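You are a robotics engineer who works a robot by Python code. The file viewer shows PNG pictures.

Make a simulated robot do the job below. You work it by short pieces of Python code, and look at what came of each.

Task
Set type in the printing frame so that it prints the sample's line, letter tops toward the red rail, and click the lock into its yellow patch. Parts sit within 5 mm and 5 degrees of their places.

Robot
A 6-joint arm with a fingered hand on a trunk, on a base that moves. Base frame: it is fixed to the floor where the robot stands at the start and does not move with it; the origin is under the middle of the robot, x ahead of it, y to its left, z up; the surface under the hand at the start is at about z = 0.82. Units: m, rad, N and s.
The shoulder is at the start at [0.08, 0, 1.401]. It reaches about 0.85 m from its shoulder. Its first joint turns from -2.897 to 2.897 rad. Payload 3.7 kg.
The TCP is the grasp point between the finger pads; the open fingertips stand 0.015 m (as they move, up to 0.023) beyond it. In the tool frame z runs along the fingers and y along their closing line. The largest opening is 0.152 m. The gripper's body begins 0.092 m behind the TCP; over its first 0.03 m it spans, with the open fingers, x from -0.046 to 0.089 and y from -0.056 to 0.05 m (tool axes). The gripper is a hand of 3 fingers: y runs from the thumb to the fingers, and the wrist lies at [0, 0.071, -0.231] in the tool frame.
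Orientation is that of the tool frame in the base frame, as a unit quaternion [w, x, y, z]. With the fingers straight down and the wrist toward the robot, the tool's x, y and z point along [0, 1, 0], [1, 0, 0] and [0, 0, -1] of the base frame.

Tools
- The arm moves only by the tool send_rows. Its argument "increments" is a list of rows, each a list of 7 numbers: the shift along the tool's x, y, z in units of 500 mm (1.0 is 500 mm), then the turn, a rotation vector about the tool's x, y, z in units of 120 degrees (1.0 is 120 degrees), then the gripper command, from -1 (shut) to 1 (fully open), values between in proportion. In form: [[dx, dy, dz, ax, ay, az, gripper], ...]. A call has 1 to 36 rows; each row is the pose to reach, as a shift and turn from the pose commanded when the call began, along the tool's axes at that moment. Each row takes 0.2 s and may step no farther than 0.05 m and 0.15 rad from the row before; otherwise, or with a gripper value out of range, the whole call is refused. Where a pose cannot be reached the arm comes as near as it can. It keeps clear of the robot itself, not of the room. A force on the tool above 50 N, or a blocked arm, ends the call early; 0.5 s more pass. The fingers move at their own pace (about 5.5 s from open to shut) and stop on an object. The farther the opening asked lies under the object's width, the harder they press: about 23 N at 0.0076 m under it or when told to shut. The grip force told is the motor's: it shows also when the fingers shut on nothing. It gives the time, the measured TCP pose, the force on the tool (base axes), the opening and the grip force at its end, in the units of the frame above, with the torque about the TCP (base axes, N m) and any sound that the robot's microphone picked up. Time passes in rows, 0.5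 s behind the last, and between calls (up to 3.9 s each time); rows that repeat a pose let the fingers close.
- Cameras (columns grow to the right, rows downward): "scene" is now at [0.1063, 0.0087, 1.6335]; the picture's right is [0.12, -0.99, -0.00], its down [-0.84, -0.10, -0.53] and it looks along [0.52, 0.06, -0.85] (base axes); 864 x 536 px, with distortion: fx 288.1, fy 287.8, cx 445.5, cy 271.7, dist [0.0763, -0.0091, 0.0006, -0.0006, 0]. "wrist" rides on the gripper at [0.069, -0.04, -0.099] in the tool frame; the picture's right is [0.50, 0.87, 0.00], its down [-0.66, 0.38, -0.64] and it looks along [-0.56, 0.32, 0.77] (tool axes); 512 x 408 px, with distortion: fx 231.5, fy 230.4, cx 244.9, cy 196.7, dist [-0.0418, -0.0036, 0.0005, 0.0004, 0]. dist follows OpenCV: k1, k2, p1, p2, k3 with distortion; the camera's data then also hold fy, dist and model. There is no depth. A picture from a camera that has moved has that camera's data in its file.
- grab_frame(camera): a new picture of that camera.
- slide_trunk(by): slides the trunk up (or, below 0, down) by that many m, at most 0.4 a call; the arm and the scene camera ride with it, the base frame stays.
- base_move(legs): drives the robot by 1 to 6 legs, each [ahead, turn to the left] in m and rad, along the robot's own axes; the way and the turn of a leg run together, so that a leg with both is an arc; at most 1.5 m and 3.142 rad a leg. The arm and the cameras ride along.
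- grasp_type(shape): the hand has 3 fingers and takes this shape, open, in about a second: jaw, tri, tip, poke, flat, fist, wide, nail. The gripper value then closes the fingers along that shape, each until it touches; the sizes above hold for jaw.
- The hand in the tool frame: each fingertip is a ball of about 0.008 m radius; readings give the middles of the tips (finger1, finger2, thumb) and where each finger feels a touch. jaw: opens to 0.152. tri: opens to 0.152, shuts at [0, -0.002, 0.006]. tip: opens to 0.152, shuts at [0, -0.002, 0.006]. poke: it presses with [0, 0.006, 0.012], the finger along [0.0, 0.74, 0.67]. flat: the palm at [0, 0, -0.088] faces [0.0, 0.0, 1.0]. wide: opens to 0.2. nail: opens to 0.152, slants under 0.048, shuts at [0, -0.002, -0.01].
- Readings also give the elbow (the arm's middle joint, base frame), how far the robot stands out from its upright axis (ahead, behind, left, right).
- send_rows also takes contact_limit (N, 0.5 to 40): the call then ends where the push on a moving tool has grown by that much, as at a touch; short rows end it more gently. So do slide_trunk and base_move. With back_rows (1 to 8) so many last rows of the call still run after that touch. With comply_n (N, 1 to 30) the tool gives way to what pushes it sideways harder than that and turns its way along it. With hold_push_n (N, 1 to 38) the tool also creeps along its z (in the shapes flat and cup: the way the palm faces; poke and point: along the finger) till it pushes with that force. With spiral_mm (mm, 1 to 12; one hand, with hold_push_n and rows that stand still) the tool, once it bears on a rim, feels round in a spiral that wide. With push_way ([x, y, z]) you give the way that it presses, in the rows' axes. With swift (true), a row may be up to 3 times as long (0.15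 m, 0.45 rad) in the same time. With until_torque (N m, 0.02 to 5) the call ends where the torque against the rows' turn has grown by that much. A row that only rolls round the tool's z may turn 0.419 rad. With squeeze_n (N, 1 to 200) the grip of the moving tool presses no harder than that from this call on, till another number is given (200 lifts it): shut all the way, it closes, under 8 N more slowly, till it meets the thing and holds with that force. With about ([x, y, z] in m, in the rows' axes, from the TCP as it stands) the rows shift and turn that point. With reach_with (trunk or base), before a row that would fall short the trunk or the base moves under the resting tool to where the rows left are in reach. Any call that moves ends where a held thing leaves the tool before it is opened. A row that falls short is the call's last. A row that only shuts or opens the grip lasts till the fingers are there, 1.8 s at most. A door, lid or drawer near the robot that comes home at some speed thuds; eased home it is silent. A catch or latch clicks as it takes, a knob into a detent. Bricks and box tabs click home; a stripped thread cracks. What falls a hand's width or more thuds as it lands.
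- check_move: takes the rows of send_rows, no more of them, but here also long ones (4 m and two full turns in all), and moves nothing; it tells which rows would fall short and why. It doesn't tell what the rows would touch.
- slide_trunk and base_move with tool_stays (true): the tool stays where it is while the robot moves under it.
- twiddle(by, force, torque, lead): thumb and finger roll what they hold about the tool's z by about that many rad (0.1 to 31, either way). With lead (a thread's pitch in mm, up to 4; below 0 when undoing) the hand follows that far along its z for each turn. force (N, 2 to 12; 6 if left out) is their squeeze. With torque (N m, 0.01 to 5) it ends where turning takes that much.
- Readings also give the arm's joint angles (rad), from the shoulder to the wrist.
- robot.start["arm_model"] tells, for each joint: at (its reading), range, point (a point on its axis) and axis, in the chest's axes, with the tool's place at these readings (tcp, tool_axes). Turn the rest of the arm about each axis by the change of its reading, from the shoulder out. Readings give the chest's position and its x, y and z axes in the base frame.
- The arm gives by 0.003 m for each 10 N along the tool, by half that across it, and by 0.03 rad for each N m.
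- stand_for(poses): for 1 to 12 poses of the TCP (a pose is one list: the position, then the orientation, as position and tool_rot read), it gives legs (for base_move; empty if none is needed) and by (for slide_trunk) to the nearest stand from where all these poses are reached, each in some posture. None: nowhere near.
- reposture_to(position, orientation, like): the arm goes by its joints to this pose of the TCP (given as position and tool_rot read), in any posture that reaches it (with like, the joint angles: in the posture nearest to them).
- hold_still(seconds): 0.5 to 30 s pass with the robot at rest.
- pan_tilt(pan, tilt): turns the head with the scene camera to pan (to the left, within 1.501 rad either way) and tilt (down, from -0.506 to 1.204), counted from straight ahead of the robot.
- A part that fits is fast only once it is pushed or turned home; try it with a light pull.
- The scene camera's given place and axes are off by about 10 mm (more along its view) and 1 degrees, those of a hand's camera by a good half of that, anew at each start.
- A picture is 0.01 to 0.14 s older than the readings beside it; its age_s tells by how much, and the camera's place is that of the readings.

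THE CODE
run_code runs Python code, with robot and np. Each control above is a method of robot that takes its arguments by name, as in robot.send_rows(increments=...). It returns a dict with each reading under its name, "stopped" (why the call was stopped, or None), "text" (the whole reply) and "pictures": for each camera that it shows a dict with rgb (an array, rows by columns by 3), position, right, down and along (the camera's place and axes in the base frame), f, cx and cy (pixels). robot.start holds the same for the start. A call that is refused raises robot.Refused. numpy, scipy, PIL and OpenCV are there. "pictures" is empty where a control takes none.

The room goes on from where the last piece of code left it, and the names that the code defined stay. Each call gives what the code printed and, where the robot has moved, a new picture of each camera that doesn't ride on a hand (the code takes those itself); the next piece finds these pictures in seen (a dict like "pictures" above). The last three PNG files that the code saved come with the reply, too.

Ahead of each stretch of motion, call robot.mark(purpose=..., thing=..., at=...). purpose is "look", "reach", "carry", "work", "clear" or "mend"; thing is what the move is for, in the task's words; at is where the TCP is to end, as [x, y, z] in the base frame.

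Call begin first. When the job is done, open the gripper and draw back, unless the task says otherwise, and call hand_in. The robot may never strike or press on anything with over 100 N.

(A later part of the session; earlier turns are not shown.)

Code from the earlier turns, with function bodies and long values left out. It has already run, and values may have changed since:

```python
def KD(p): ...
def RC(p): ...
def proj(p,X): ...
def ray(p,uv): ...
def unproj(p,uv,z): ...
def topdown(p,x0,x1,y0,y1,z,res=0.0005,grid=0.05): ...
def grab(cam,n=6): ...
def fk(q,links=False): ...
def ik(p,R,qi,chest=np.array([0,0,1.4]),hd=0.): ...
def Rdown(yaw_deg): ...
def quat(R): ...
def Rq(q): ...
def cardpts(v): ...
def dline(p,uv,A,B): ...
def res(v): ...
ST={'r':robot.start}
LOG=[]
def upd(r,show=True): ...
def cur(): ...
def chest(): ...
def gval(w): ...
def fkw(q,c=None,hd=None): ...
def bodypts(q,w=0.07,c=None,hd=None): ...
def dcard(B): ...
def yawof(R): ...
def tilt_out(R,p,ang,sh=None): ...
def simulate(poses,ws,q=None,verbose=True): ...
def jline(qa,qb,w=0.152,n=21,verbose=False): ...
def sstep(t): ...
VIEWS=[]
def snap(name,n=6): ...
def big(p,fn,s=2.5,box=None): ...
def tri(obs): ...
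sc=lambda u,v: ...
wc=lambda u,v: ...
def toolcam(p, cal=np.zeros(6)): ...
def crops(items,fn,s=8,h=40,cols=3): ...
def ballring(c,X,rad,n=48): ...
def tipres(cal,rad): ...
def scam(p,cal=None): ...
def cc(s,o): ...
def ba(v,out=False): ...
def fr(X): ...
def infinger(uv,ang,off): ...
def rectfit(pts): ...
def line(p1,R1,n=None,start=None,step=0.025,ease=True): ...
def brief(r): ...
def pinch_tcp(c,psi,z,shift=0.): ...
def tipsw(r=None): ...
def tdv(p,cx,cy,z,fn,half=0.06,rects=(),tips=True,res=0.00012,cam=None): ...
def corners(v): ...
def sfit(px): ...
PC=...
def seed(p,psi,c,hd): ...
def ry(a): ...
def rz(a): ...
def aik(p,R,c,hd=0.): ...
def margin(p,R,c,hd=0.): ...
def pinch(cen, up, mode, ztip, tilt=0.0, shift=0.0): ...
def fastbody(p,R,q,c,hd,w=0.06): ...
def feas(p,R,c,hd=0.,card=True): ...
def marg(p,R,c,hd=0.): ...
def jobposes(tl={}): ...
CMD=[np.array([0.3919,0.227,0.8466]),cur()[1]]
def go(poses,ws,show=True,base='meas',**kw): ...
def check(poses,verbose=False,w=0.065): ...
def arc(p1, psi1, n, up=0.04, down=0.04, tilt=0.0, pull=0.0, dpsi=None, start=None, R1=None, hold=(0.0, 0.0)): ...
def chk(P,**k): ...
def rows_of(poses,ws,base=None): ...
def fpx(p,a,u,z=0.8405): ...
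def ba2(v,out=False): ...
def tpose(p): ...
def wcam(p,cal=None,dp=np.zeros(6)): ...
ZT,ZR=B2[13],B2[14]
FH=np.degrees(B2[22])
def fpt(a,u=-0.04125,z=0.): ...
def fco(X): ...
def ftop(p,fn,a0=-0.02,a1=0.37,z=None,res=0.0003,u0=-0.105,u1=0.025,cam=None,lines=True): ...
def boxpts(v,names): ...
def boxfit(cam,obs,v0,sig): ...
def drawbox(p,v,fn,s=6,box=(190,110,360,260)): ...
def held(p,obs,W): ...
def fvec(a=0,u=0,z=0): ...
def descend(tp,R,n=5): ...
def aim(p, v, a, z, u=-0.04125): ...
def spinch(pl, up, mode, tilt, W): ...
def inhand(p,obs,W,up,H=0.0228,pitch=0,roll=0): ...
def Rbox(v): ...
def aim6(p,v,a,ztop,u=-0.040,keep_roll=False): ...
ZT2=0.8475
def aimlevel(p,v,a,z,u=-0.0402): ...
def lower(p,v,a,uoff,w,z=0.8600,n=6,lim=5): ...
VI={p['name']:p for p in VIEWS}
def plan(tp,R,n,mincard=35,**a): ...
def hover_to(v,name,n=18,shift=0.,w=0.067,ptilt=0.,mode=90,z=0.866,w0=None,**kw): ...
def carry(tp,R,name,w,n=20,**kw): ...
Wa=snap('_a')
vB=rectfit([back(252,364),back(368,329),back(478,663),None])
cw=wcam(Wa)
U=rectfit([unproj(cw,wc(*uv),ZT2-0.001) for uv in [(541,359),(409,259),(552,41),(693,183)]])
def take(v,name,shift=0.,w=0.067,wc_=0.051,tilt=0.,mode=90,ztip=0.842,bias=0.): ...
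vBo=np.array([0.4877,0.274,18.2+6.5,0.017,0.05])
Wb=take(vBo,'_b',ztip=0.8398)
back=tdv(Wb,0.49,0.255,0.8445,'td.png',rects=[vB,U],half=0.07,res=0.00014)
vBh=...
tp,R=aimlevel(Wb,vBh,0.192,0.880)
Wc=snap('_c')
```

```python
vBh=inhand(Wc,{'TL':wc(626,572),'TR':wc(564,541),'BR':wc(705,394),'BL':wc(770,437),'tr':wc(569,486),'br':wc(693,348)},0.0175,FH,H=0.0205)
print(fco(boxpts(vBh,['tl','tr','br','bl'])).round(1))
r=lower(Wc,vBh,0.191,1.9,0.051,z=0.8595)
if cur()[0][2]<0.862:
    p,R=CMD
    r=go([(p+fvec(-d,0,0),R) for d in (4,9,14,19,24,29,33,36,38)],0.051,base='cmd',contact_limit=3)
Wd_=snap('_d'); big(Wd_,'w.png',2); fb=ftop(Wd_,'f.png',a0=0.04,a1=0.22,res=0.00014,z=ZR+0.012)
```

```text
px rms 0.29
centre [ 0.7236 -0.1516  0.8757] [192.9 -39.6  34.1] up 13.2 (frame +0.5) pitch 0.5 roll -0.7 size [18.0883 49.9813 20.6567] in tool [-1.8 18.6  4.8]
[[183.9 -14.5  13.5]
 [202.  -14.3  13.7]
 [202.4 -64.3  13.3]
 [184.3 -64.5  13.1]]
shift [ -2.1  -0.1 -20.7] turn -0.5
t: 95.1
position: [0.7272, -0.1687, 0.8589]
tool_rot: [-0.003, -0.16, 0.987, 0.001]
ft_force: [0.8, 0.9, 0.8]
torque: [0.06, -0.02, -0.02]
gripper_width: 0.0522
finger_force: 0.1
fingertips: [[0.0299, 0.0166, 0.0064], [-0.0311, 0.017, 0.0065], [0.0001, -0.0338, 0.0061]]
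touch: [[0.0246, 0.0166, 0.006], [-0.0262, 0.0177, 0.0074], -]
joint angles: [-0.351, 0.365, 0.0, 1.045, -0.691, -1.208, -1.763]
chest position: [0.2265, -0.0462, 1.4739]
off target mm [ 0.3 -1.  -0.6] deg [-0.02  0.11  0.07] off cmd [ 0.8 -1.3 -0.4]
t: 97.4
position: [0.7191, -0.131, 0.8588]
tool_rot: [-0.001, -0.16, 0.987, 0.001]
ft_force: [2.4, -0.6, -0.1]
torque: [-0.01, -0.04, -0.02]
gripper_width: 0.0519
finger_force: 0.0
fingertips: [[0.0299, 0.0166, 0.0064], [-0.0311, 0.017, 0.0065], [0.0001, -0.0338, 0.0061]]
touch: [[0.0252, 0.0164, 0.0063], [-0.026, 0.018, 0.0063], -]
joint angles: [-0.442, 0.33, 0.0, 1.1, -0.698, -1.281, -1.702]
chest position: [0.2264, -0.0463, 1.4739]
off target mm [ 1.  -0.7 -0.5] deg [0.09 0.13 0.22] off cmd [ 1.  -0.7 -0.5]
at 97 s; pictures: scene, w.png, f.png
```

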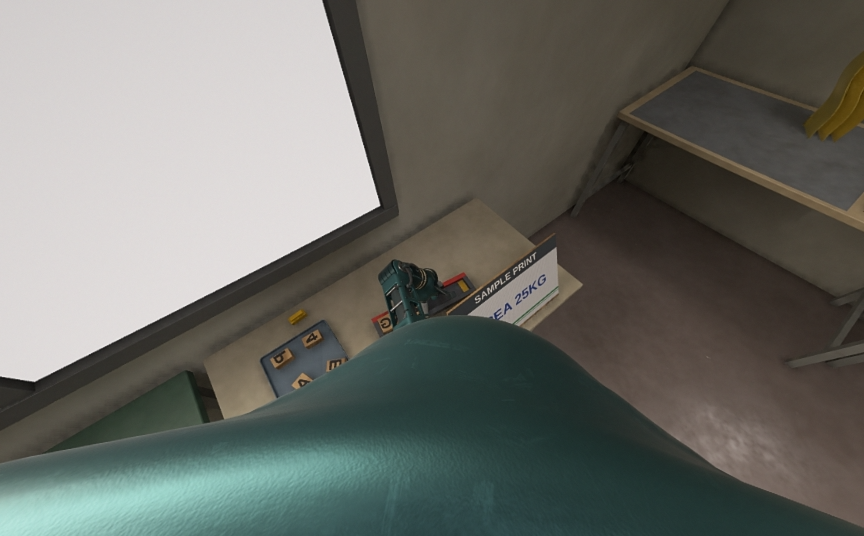

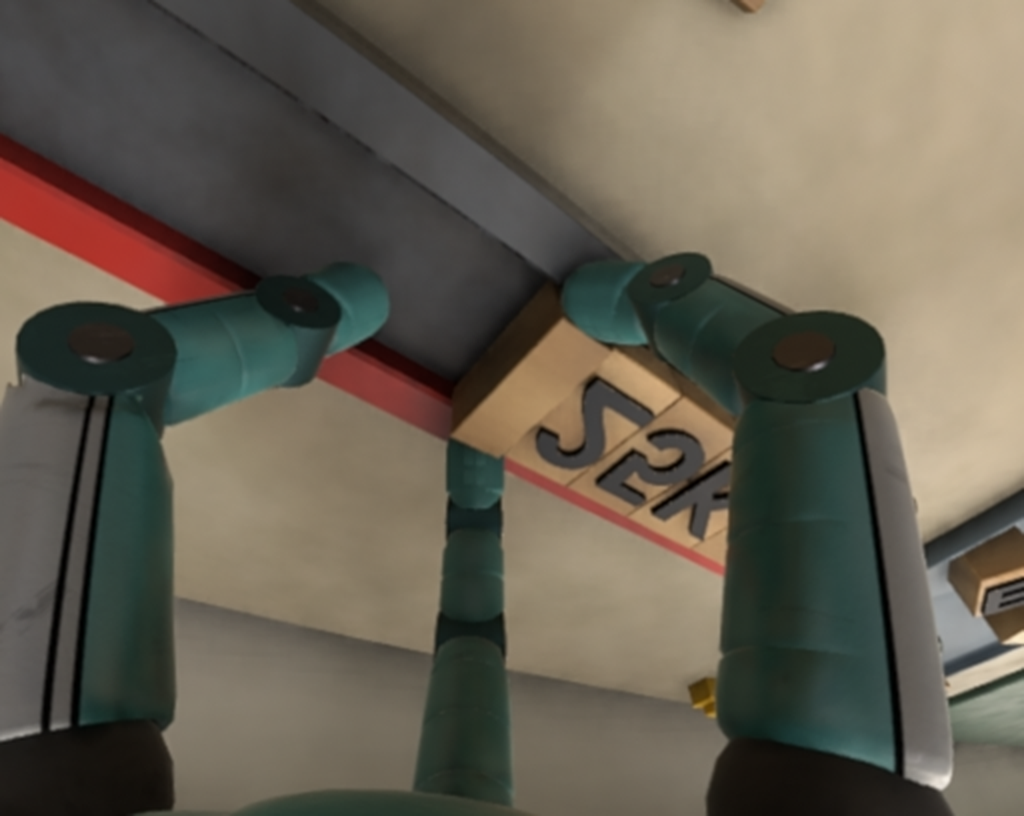

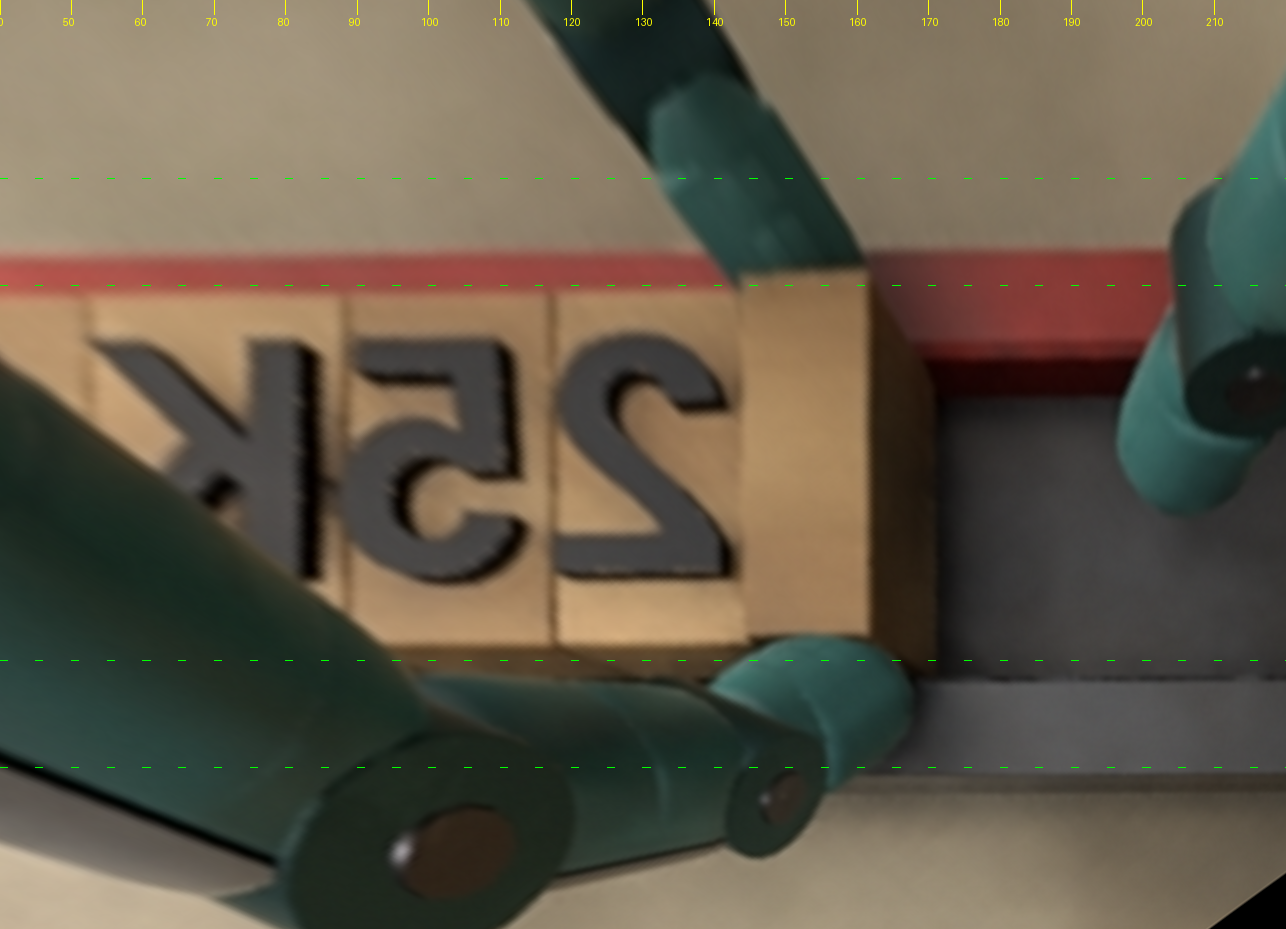

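```python
def release(name,a0,w=0.070):
    robot.mark(purpose='clear',thing=name,at=[float(x) for x in cur()[0]+[0,0,0.03]])
    r=go([tuple(CMD)],w,base='cmd',show=False); print('released',r.get('touch'),r['ft_force'],r['stopped'],[l for l in r['text'].split('\n') if 'sound' in l])
    p=snap(name+' e'); ftop(p,'f.png',a0=a0,a1=a0+0.2,res=0.0002,z=ZR+0.012); return p
We=release('blank space',0.02)
vA=PC['A']
r=hover_to(vA,'type A',19,z=0.865)
Wa=snap('Aa'); big(Wa,'w.png',2.5); back=tdv(Wa,vA[0],vA[1]-0.015,ZT2-0.001,'td.png',rects=[vA,PC['E']],half=0.07,res=0.00014)
```

```text
released [[0.0253, 0.0185, 0.0055], [-0.0248, 0.0186, 0.0051], None] [3.6, -0.1, 0.3] None []
(0, 0, {'slack': 26.7, 'q6': 0.33, 'q7': 1.24, 'q2': 0.22, 'card': 60.0, 'dq': 0.09}) top 0.903
t: 103.3
position: [0.5942, 0.2359, 0.8711]
tool_rot: [-0.005, -0.347, 0.938, 0.0]
ft_force: [-0.3, -0.7, -1.1]
torque: [0.0, 0.02, 0.0]
gripper_width: 0.0672
finger_force: 0.1
fingertips: [[0.0359, 0.0206, 0.0061], [-0.036, 0.0205, 0.0059], [0.0005, -0.0425, 0.0057]]
joint angles: [-1.377, 0.511, 0.0, 0.843, -0.665, -1.573, -1.239]
chest position: [0.2256, -0.0449, 1.4732]
off target mm [-3.3 -0.7 -0.7] deg [-0.2   0.54  0.02] off cmd [-3.3 -0.7 -0.7]
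at 103 s; pictures: scene, f.png, w.png, td.png
```

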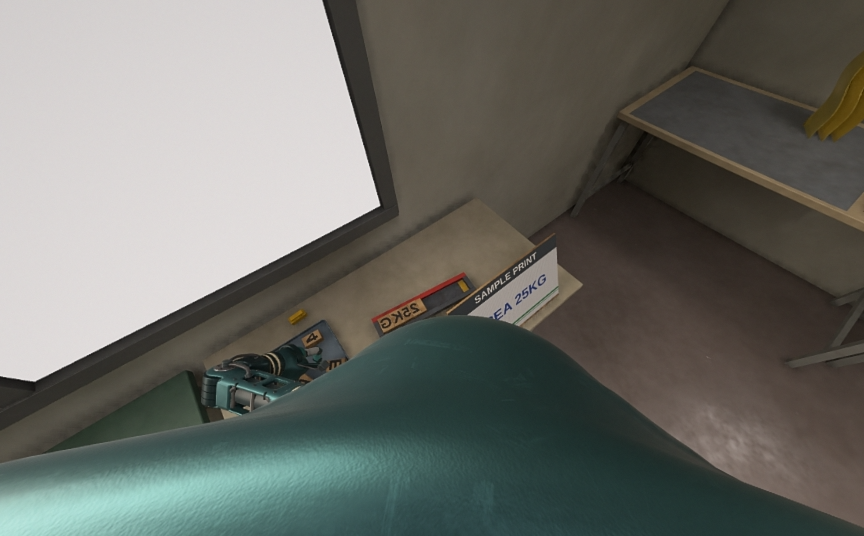

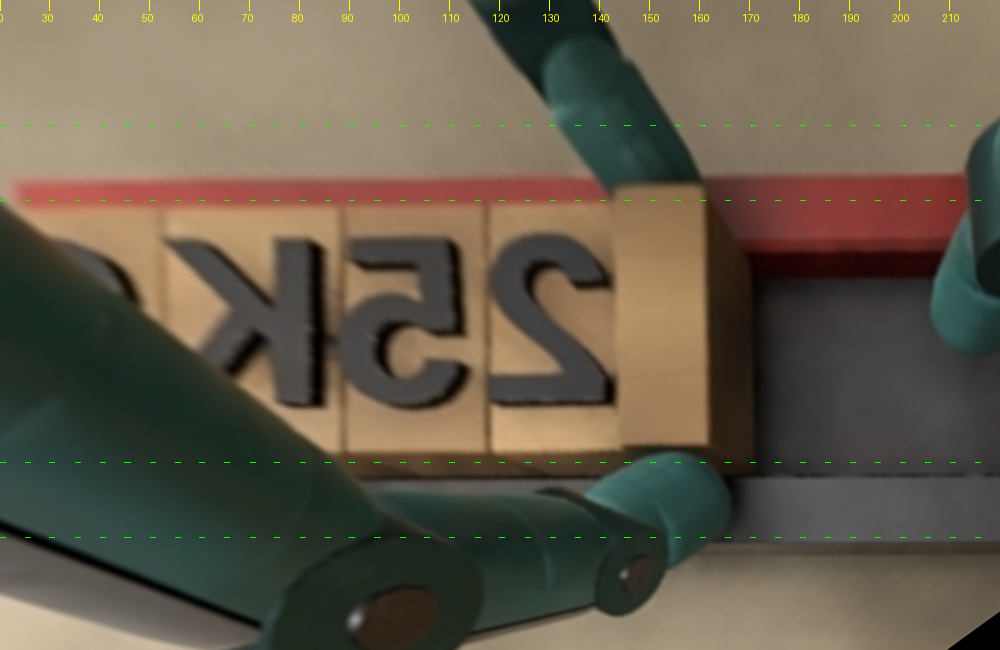

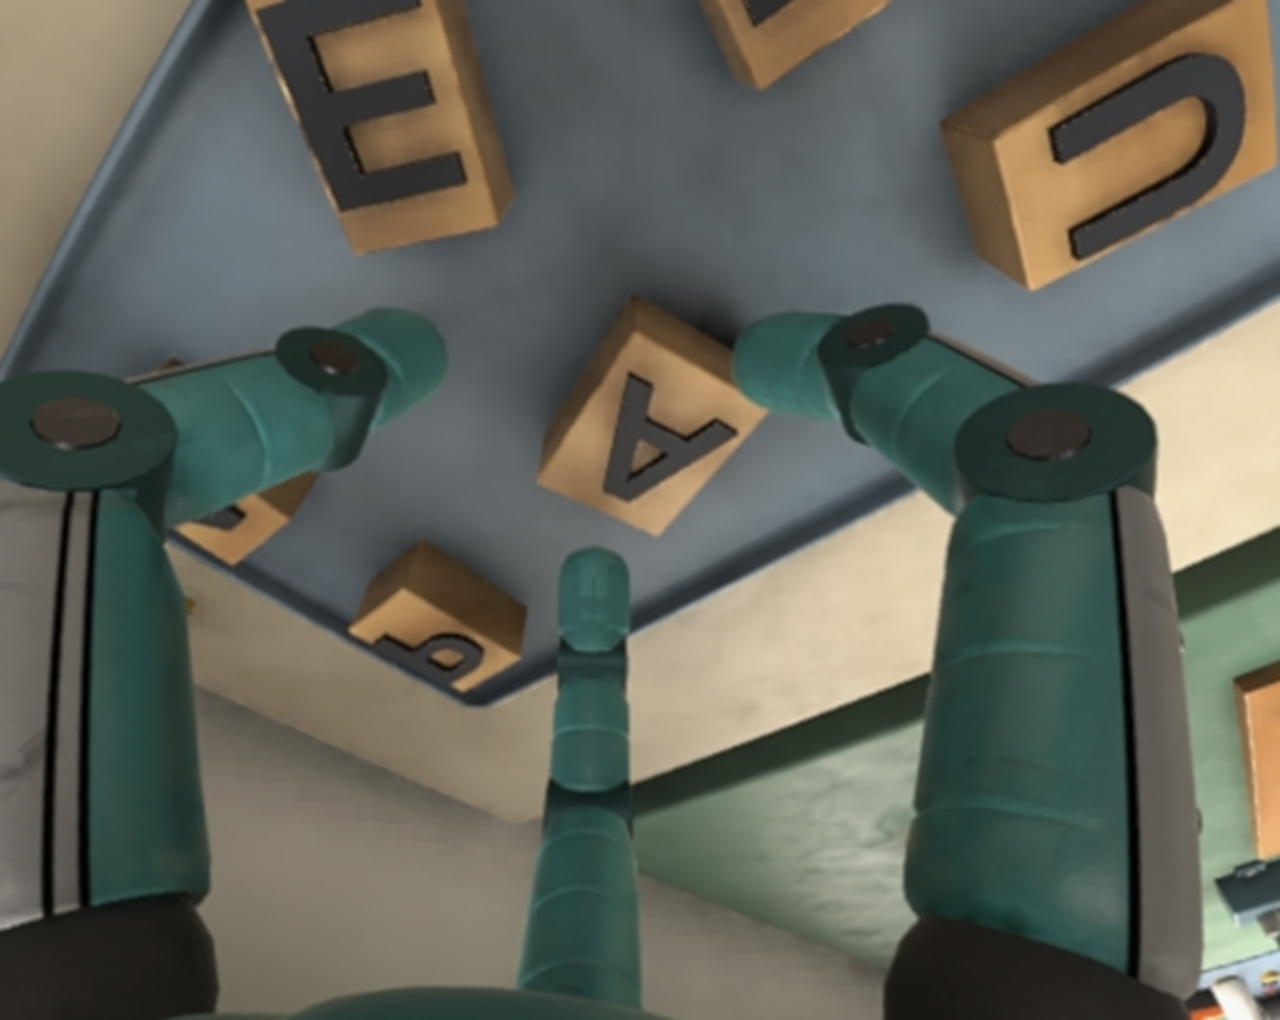

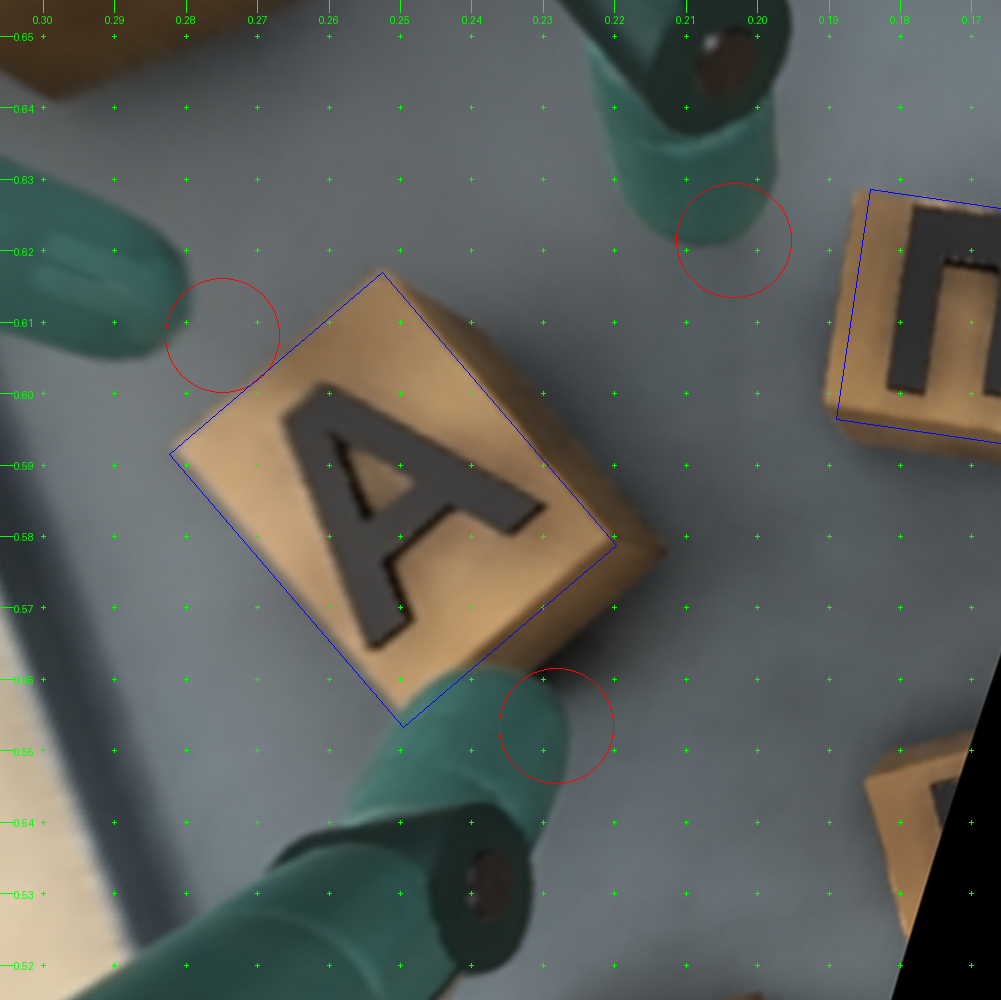

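```python
print(LOG[-2]['text'])
S3=grab('scene',8); big(S3,'s.png',12,(365,265,480,340)); ftop(S3,'f.png',a0=-0.02,a1=0.37,z=ZR+0.012,cam=scam(S3))
```

```text
t: 98.9
position: [0.7191, -0.131, 0.8587]
tool_rot: [-0.001, -0.16, 0.987, 0.001]
ft_force: [3.6, -0.1, 0.3]
mean force: [2.99, -0.57, -0.38]
torque: [0.01, 0.0, -0.08]
gripper_width: 0.0668
finger_force: 0.1
shape: jaw
fingertips: [[0.0321, 0.0189, 0.0051], [-0.0307, 0.0182, 0.0049], [-0.0004, -0.0443, 0.0057]]
touch: [[0.0253, 0.0185, 0.0055], [-0.0248, 0.0186, 0.0051], -]
joint angles: [-0.442, 0.33, 0.0, 1.1, -0.698, -1.281, -1.7]
elbow: [0.4398, -0.0741, 1.1602]
joints allow a turn about the tool's z of: [1.047, -1.047]
trunk travel left (down, up): [-0.834, 0.006]
robot x, y, heading: [0.2255, -0.0452, -0.407]
stands out: [0.548, 0.268, 0.304, 0.304]
chest position: [0.226, -0.0459, 1.474]
chest axes: [[0.9181, -0.3963, -0.0005], [0.3963, 0.9181, -0.0001], [0.0005, -0.0001, 1.0]]
head pan, tilt: [0.115, 1.014]
at 103 s; pictures: s.png, f.png
```

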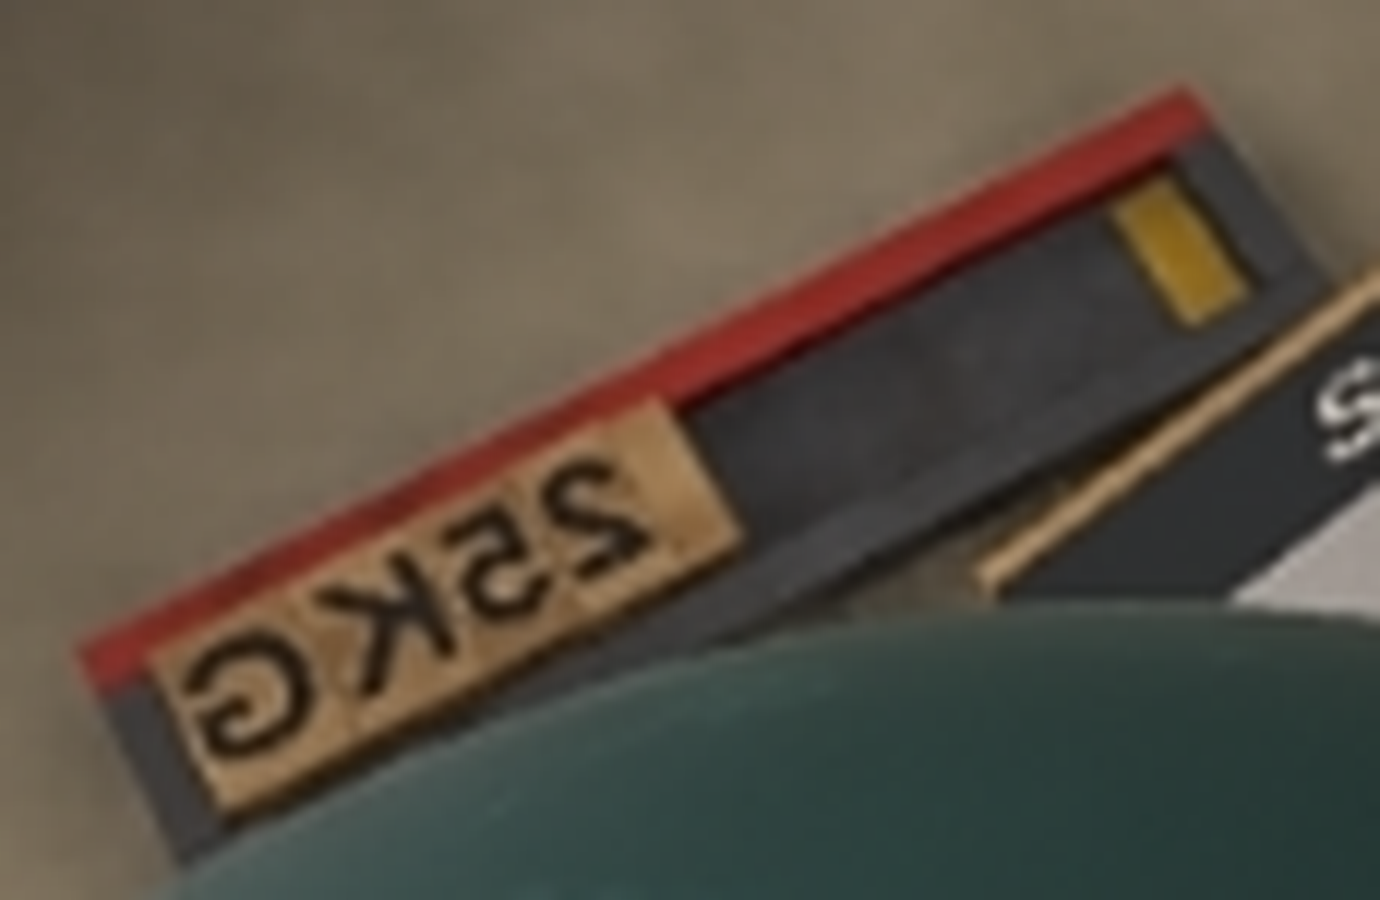

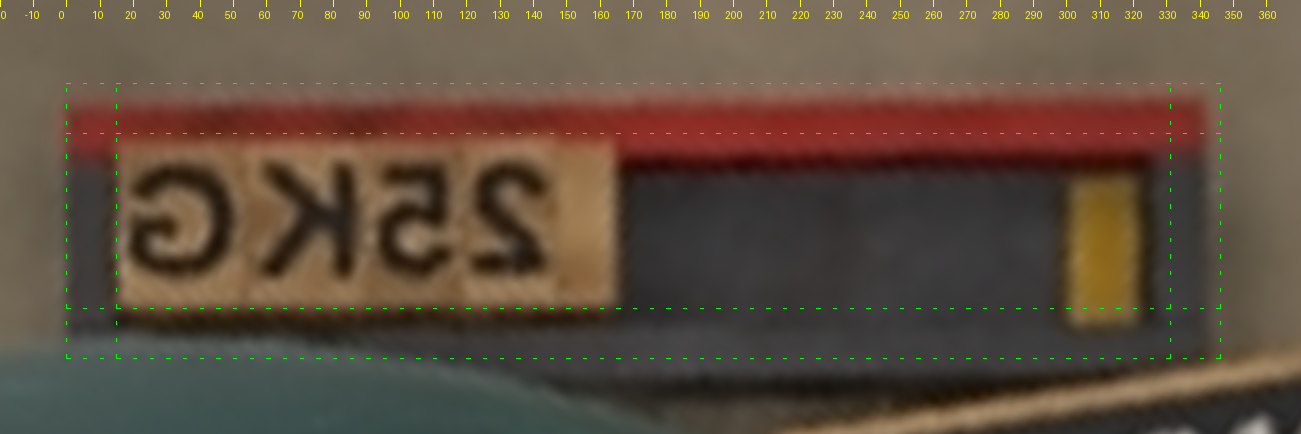

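```python
vA=rectfit([back(167,450),back(386,268),back(614,541),None]); print(vA)
PC['E']=rectfit([back(823,400),back(856,187),unproj(wcam(VI['2a']),wc(945,258),0.8465),unproj(wcam(VI['2a']),wc(988,362),0.8465)]); print('E',PC['E'])
Wb=take(vA,'Ab',ztip=0.8425,shift=-0.001)
big(Wb,'w.png',2.5)
```

```text
[ 0.5857  0.2514 39.8132  0.0399  0.0498]
E [ 0.6099  0.164  80.8293  0.0299  0.0498]
t: 104.8
position: [0.5979, 0.2381, 0.8495]
tool_rot: [0.001, -0.343, 0.939, 0.001]
ft_force: [0.3, 0.7, 0.1]
torque: [0.03, -0.01, 0.02]
gripper_width: 0.0672
finger_force: 0.1
fingertips: [[0.0359, 0.0206, 0.0061], [-0.036, 0.0205, 0.0059], [0.0005, -0.0425, 0.0057]]
joint angles: [-1.375, 0.578, 0.0, 0.632, -0.674, -1.456, -1.134]
chest position: [0.2258, -0.0445, 1.4732]
off target mm [1.4 0.1 0.2] deg [ 0.15 -0.07  0.32] off cmd [-2.1 -0.7 -0.5]
t: 106.3
position: [0.5989, 0.2379, 0.8509]
tool_rot: [0.001, -0.344, 0.939, 0.002]
ft_force: [0.2, -0.7, 0.7]
mean force: [-0.01, 0.09, 0.08]
torque: [0.03, 0.02, 0.02]
gripper_width: 0.0517
finger_force: 0.0
fingertips: [[0.0311, 0.0176, 0.007], [-0.0318, 0.0182, 0.0071], [0.0002, -0.0324, 0.0058]]
touch: [[0.0253, 0.0177, 0.0071], [-0.0246, 0.0177, 0.0075], -]
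joint angles: [-1.375, 0.576, 0.0, 0.635, -0.674, -1.457, -1.138]
chest position: [0.2254, -0.0451, 1.4732]
off target mm [-1.1 -0.9  0.9] deg [0.05 0.51 0.45] off cmd [-1.1 -0.9  0.9]
at 106 s; pictures: scene, w.png
```

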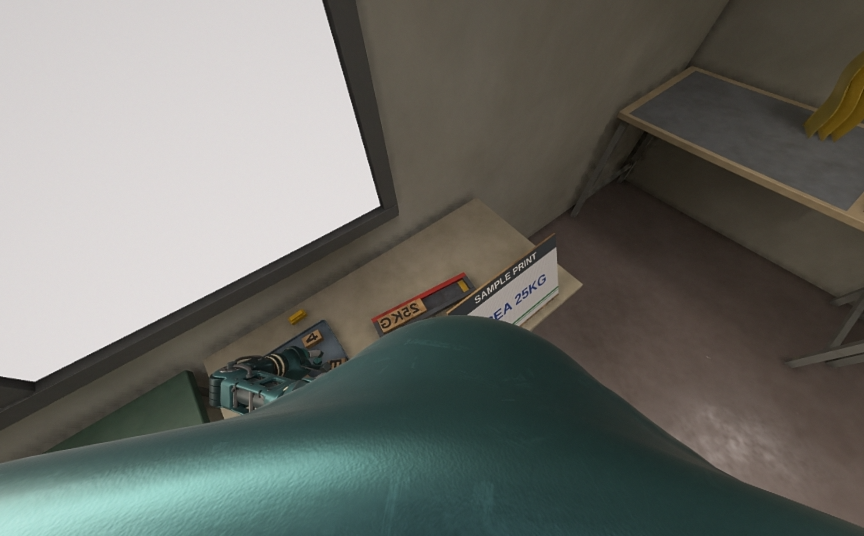

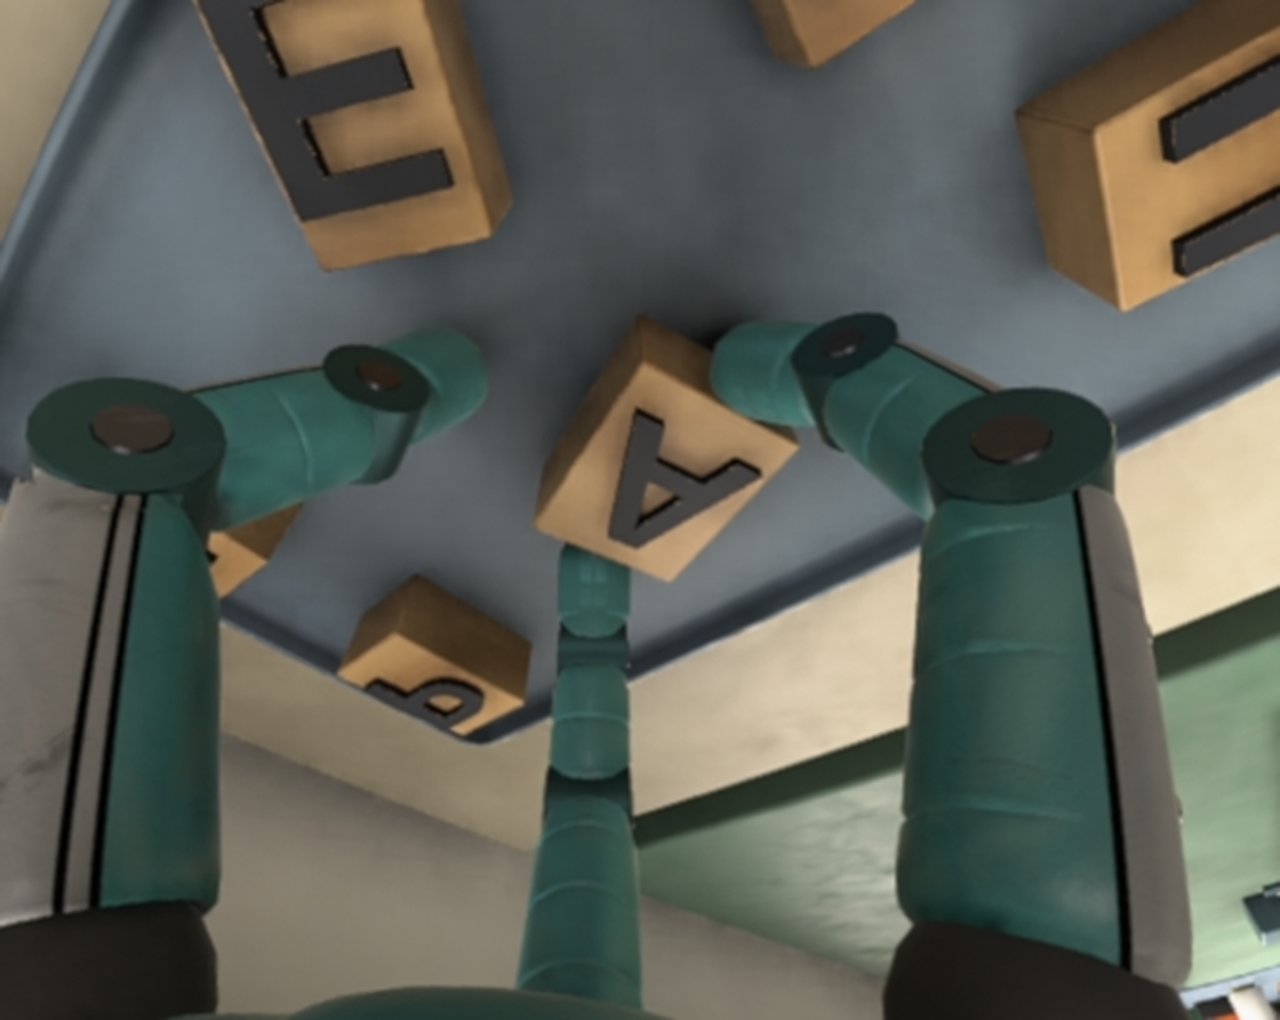

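```python
vAh=inhand(Wb,{'TL':wc(668,582),'TR':wc(533,525),'BR':wc(647,361),'BL':wc(799,444),'br':wc(640,315),'tr':wc(543,470)},0.0395,40)
tp,R=aimlevel(Wb,vAh,0.164+0.004+0.020,0.882)
r=carry(tp,R,'type A',0.051,n=22,up=0.10,hold=(0.17,0.06))
Wc=snap('Ac'); big(Wc,'w.png',2.5); fb=ftop(Wc,'f.png',a0=0.09,a1=0.27,res=0.00014)
```

```text
px rms 0.28
centre [0.5889 0.254  0.8441] [-232.3  -82.3    2.5] up 40.1 (frame +27.5) pitch 1.6 roll -0.2 size [38.9944 50.0234 22.83  ] in tool [-2.1 18.7  7.3]
(0, 0, {'slack': 19.8, 'q6': 0.27, 'q7': 1.24, 'q2': 0.22, 'card': 49.0, 'dq': 0.12}) top 0.915
t: 111.2
position: [0.722, -0.1664, 0.8819]
tool_rot: [-0.002, -0.112, 0.994, 0.002]
ft_force: [0.5, 0.0, -0.4]
torque: [0.0, -0.03, -0.02]
gripper_width: 0.0511
finger_force: 0.1
fingertips: [[0.0312, 0.018, 0.006], [-0.0302, 0.0174, 0.0054], [0.0001, -0.0342, 0.0061]]
touch: [[0.0254, 0.0178, 0.0061], [-0.0251, 0.0169, 0.0052], -]
joint angles: [-0.36, 0.36, 0.0, 1.14, -0.688, -1.346, -1.74]
chest position: [0.2255, -0.0447, 1.4732]
off target mm [-1.9 -0.7 -0.1] deg [0.2  0.25 0.1 ] off cmd [-1.9 -0.7 -0.1]
at 111 s; pictures: scene, w.png, f.png
```

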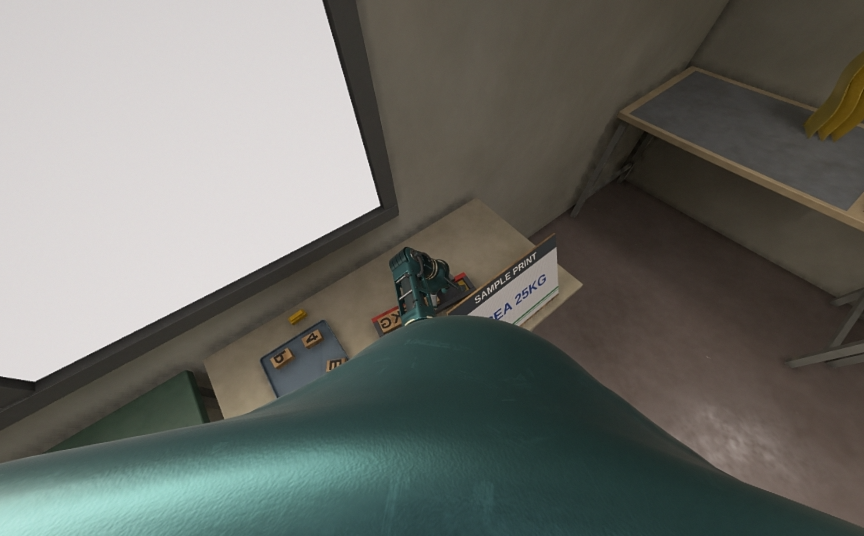

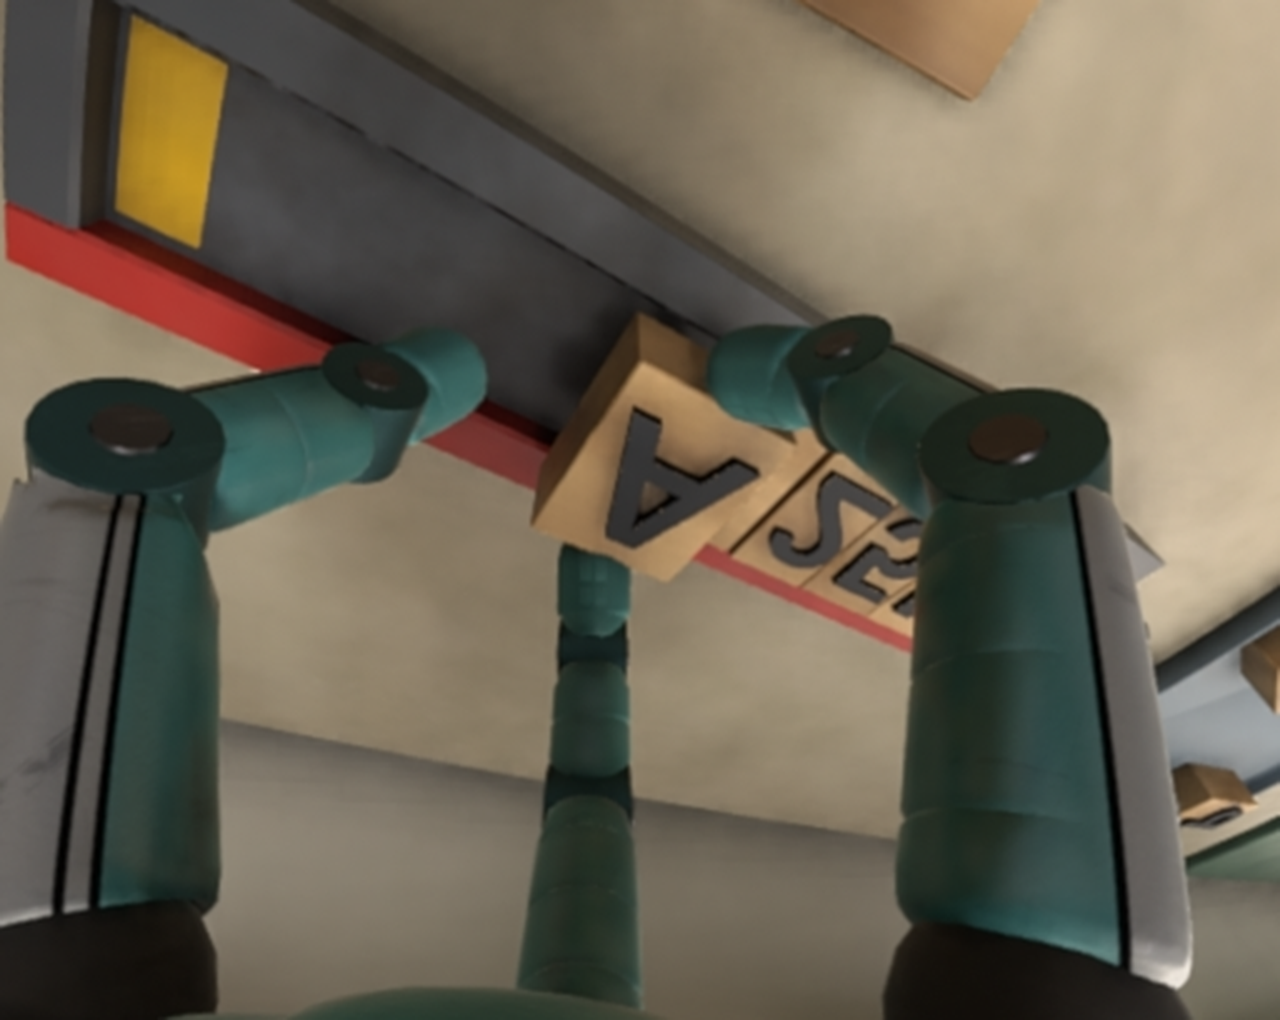

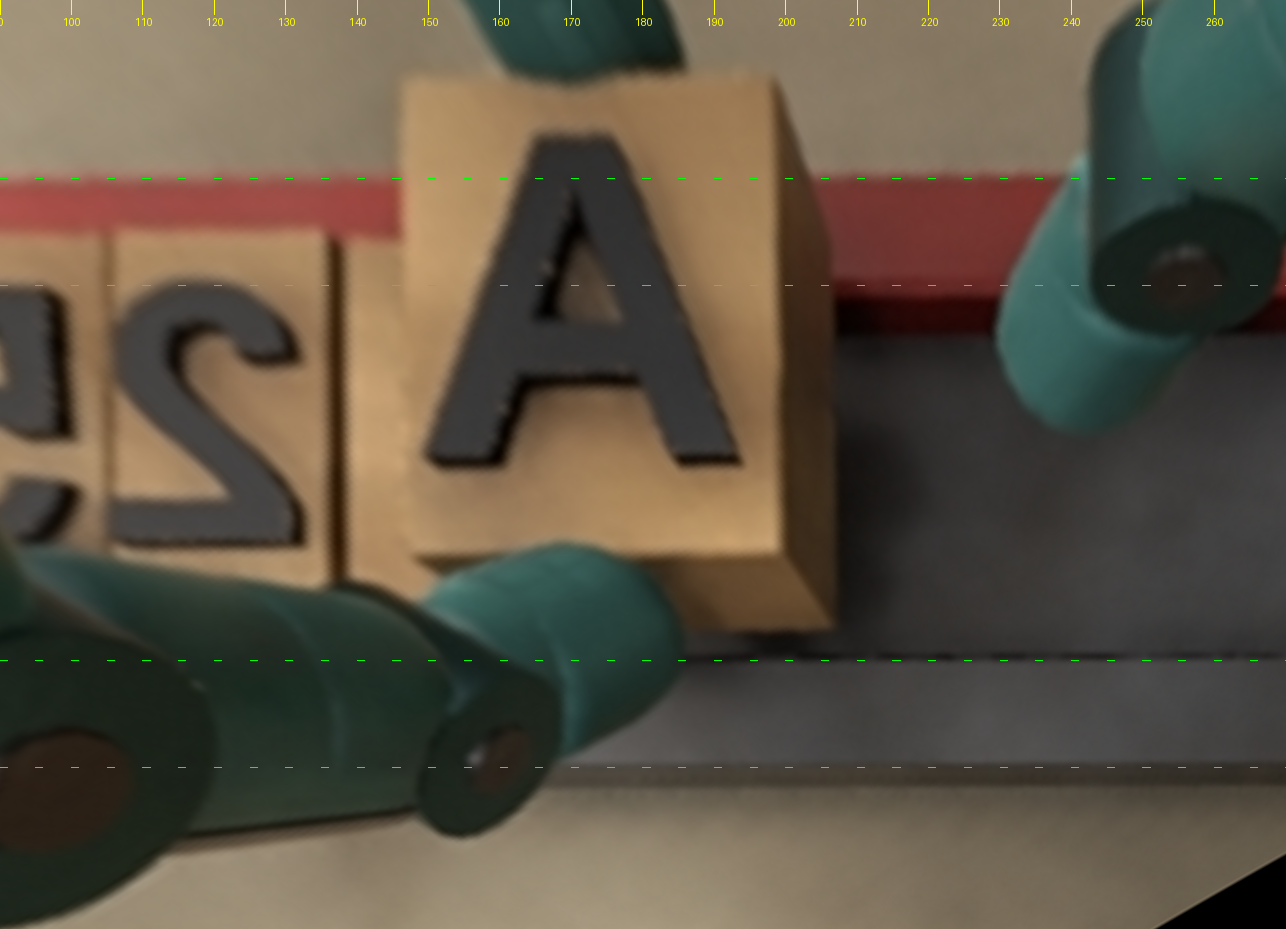

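```python
vAh=inhand(Wc,{'TL':wc(667,582),'TR':wc(529,524),'BR':wc(643,360),'BL':wc(798,443),'br':wc(638,312),'tr':wc(540,468)},0.039,FH)
print(fco(boxpts(vAh,['tl','tr','br','bl'])).round(1))
r=lower(Wc,vAh,0.1872,0.5,0.051,z=0.8618)
if cur()[0][2]<0.8635:
    p,R=CMD
    r=go([(p+fvec(-d,0,0),R) for d in (2,4,5.5)],0.051,base='cmd',contact_limit=3)
    We=release('type A',0.06,w=0.072)
big(snap('Ad'),'w.png',2)
```

```text
px rms 0.31
centre [ 0.7209 -0.1486  0.8751] [189.4 -41.5  33.5] up 13.0 (frame +0.4) pitch 0.3 roll -0.1 size [38.9483 50.002  22.8113] in tool [-1.5 17.5  6. ]
[[169.9 -16.5  10.8]
 [208.8 -16.2  10.9]
 [209.1 -66.2  10.6]
 [170.2 -66.5  10.5]]
shift [ -2.3   0.5 -20.1] turn -0.4
t: 112.9
position: [0.7232, -0.1647, 0.8621]
tool_rot: [-0.002, -0.107, 0.994, 0.0]
ft_force: [1.9, 0.6, 0.6]
torque: [0.03, 0.0, -0.09]
gripper_width: 0.0511
finger_force: 0.1
fingertips: [[0.0308, 0.0162, 0.0067], [-0.0294, 0.0189, 0.0057], [0.0001, -0.0342, 0.0061]]
touch: [[0.0249, 0.0173, 0.0055], [-0.025, 0.0181, 0.0058], -]
joint angles: [-0.363, 0.379, 0.0, 1.035, -0.703, -1.288, -1.669]
chest position: [0.2263, -0.0462, 1.4737]
off target mm [ 1.2 -0.6  0.3] deg [-0.23 -0.02 -0.21] off cmd [-0.8 -1.3  0.2]
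t: 113.9
position: [0.7233, -0.1589, 0.8611]
tool_rot: [-0.002, -0.107, 0.994, -0.001]
ft_force: [2.4, 0.0, -0.3]
torque: [0.0, -0.07, -0.07]
gripper_width: 0.0507
finger_force: 0.1
fingertips: [[0.0308, 0.0162, 0.0067], [-0.0316, 0.0183, 0.0062], [0.0001, -0.0342, 0.0061]]
touch: [[0.0252, 0.0164, 0.0059], [-0.0249, 0.0178, 0.0056], -]
joint angles: [-0.377, 0.372, 0.0, 1.042, -0.705, -1.297, -1.658]
chest position: [0.2262, -0.0463, 1.4737]
off target mm [ 0.5 -0.9 -0.8] deg [-0.14  0.22 -0.11] off cmd [ 0.5 -0.9 -0.8]
released None [0.0, 0.5, 0.1] None []
at 116 s; pictures: scene, f.png, w.png
```

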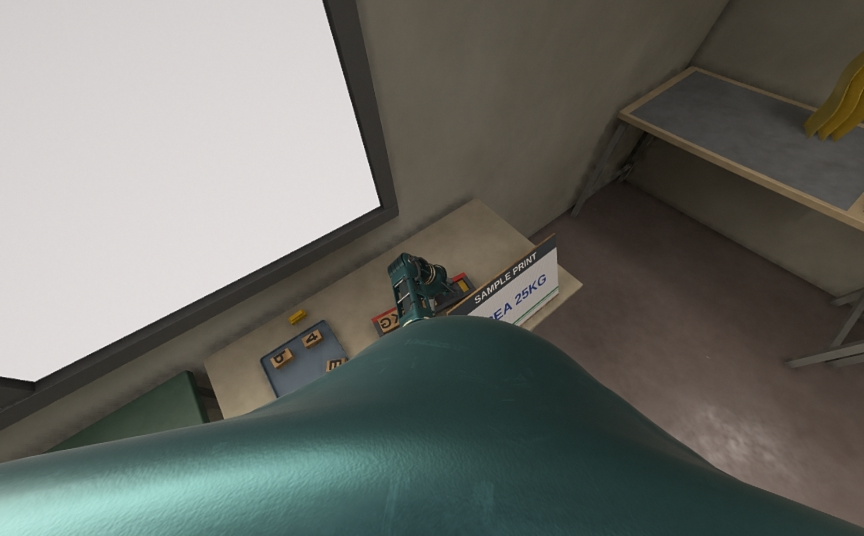

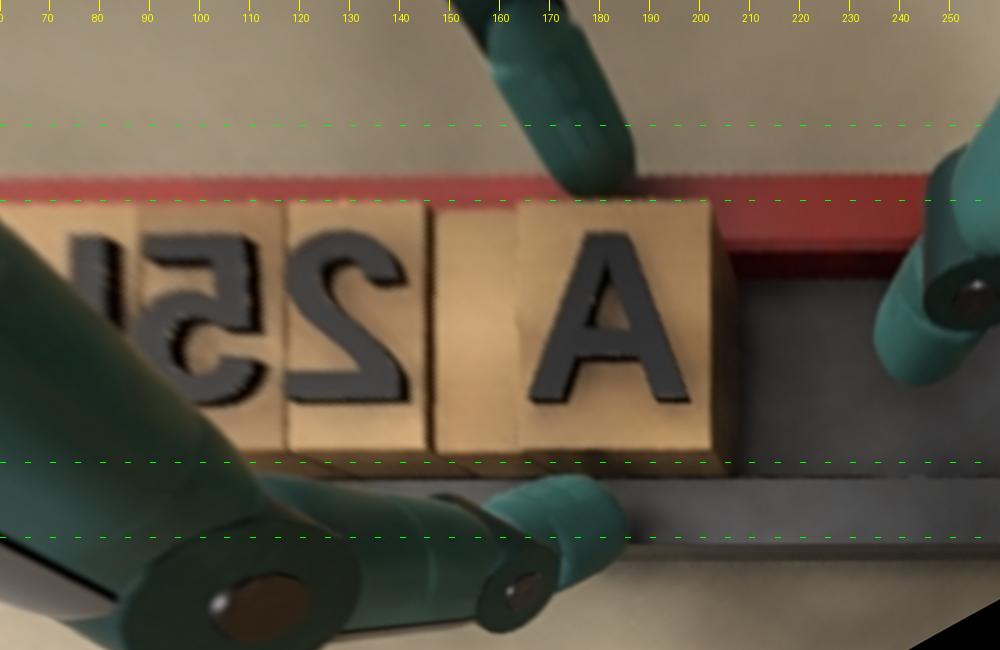

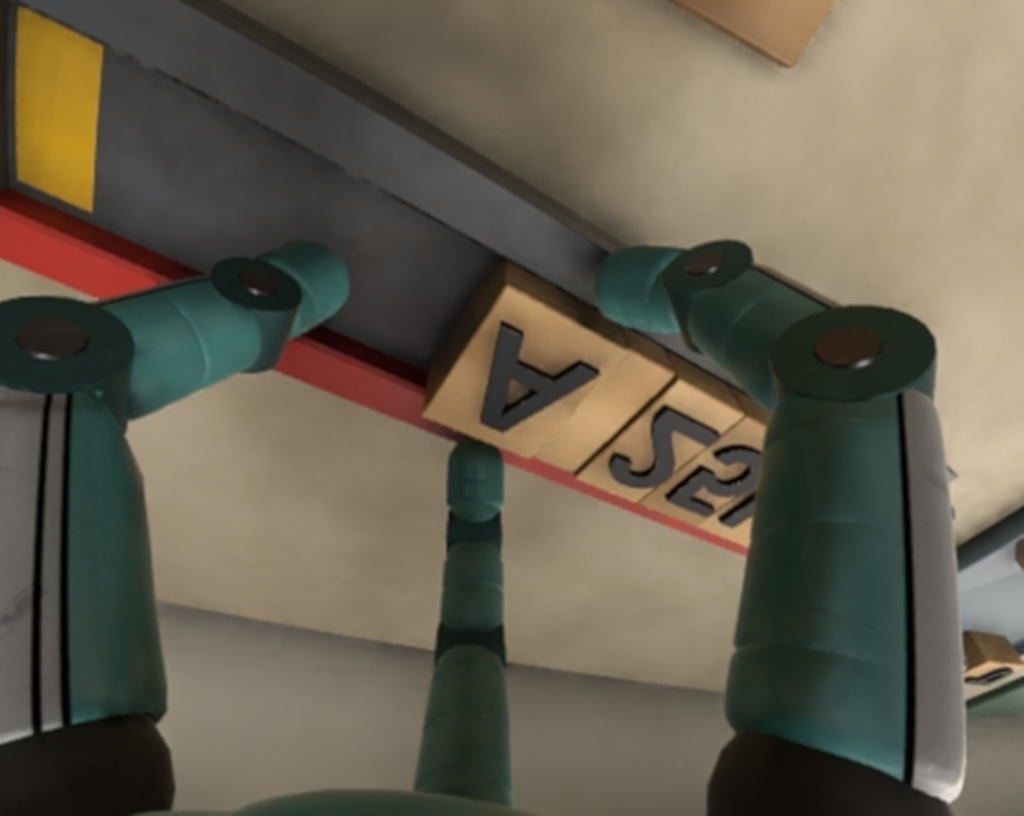

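```python
vE=PC['E']
r=hover_to(vE,'type E',18,z=0.865,w0=0.072)
Wa=snap('Ea'); big(Wa,'w.png',2); back=tdv(Wa,vE[0]+0.01,vE[1],ZT2-0.001,'td.png',rects=[vE],half=0.07,res=0.00014)
```

```text
(0, 0, {'slack': 55.1, 'q6': 0.59, 'q7': 0.91, 'q2': 0.14, 'card': 52.0, 'dq': 0.07}) top 0.904
t: 119.7
position: [0.6265, 0.1588, 0.8709]
tool_rot: [-0.001, -0.649, 0.761, -0.001]
ft_force: [-0.2, 1.1, 0.0]
torque: [0.02, 0.0, -0.01]
gripper_width: 0.0668
finger_force: 0.0
fingertips: [[0.0355, 0.0206, 0.0059], [-0.0359, 0.0216, 0.0071], [-0.0001, -0.0424, 0.0063]]
joint angles: [-1.171, 0.19, 0.0, 1.358, -0.593, -1.155, -2.086]
chest position: [0.2243, -0.0459, 1.4723]
off target mm [-2.1 -2.2 -0.9] deg [-0.16  0.01  0.09] off cmd [-2.1 -2.2 -0.9]
at 120 s; pictures: scene, w.png, td.png
```

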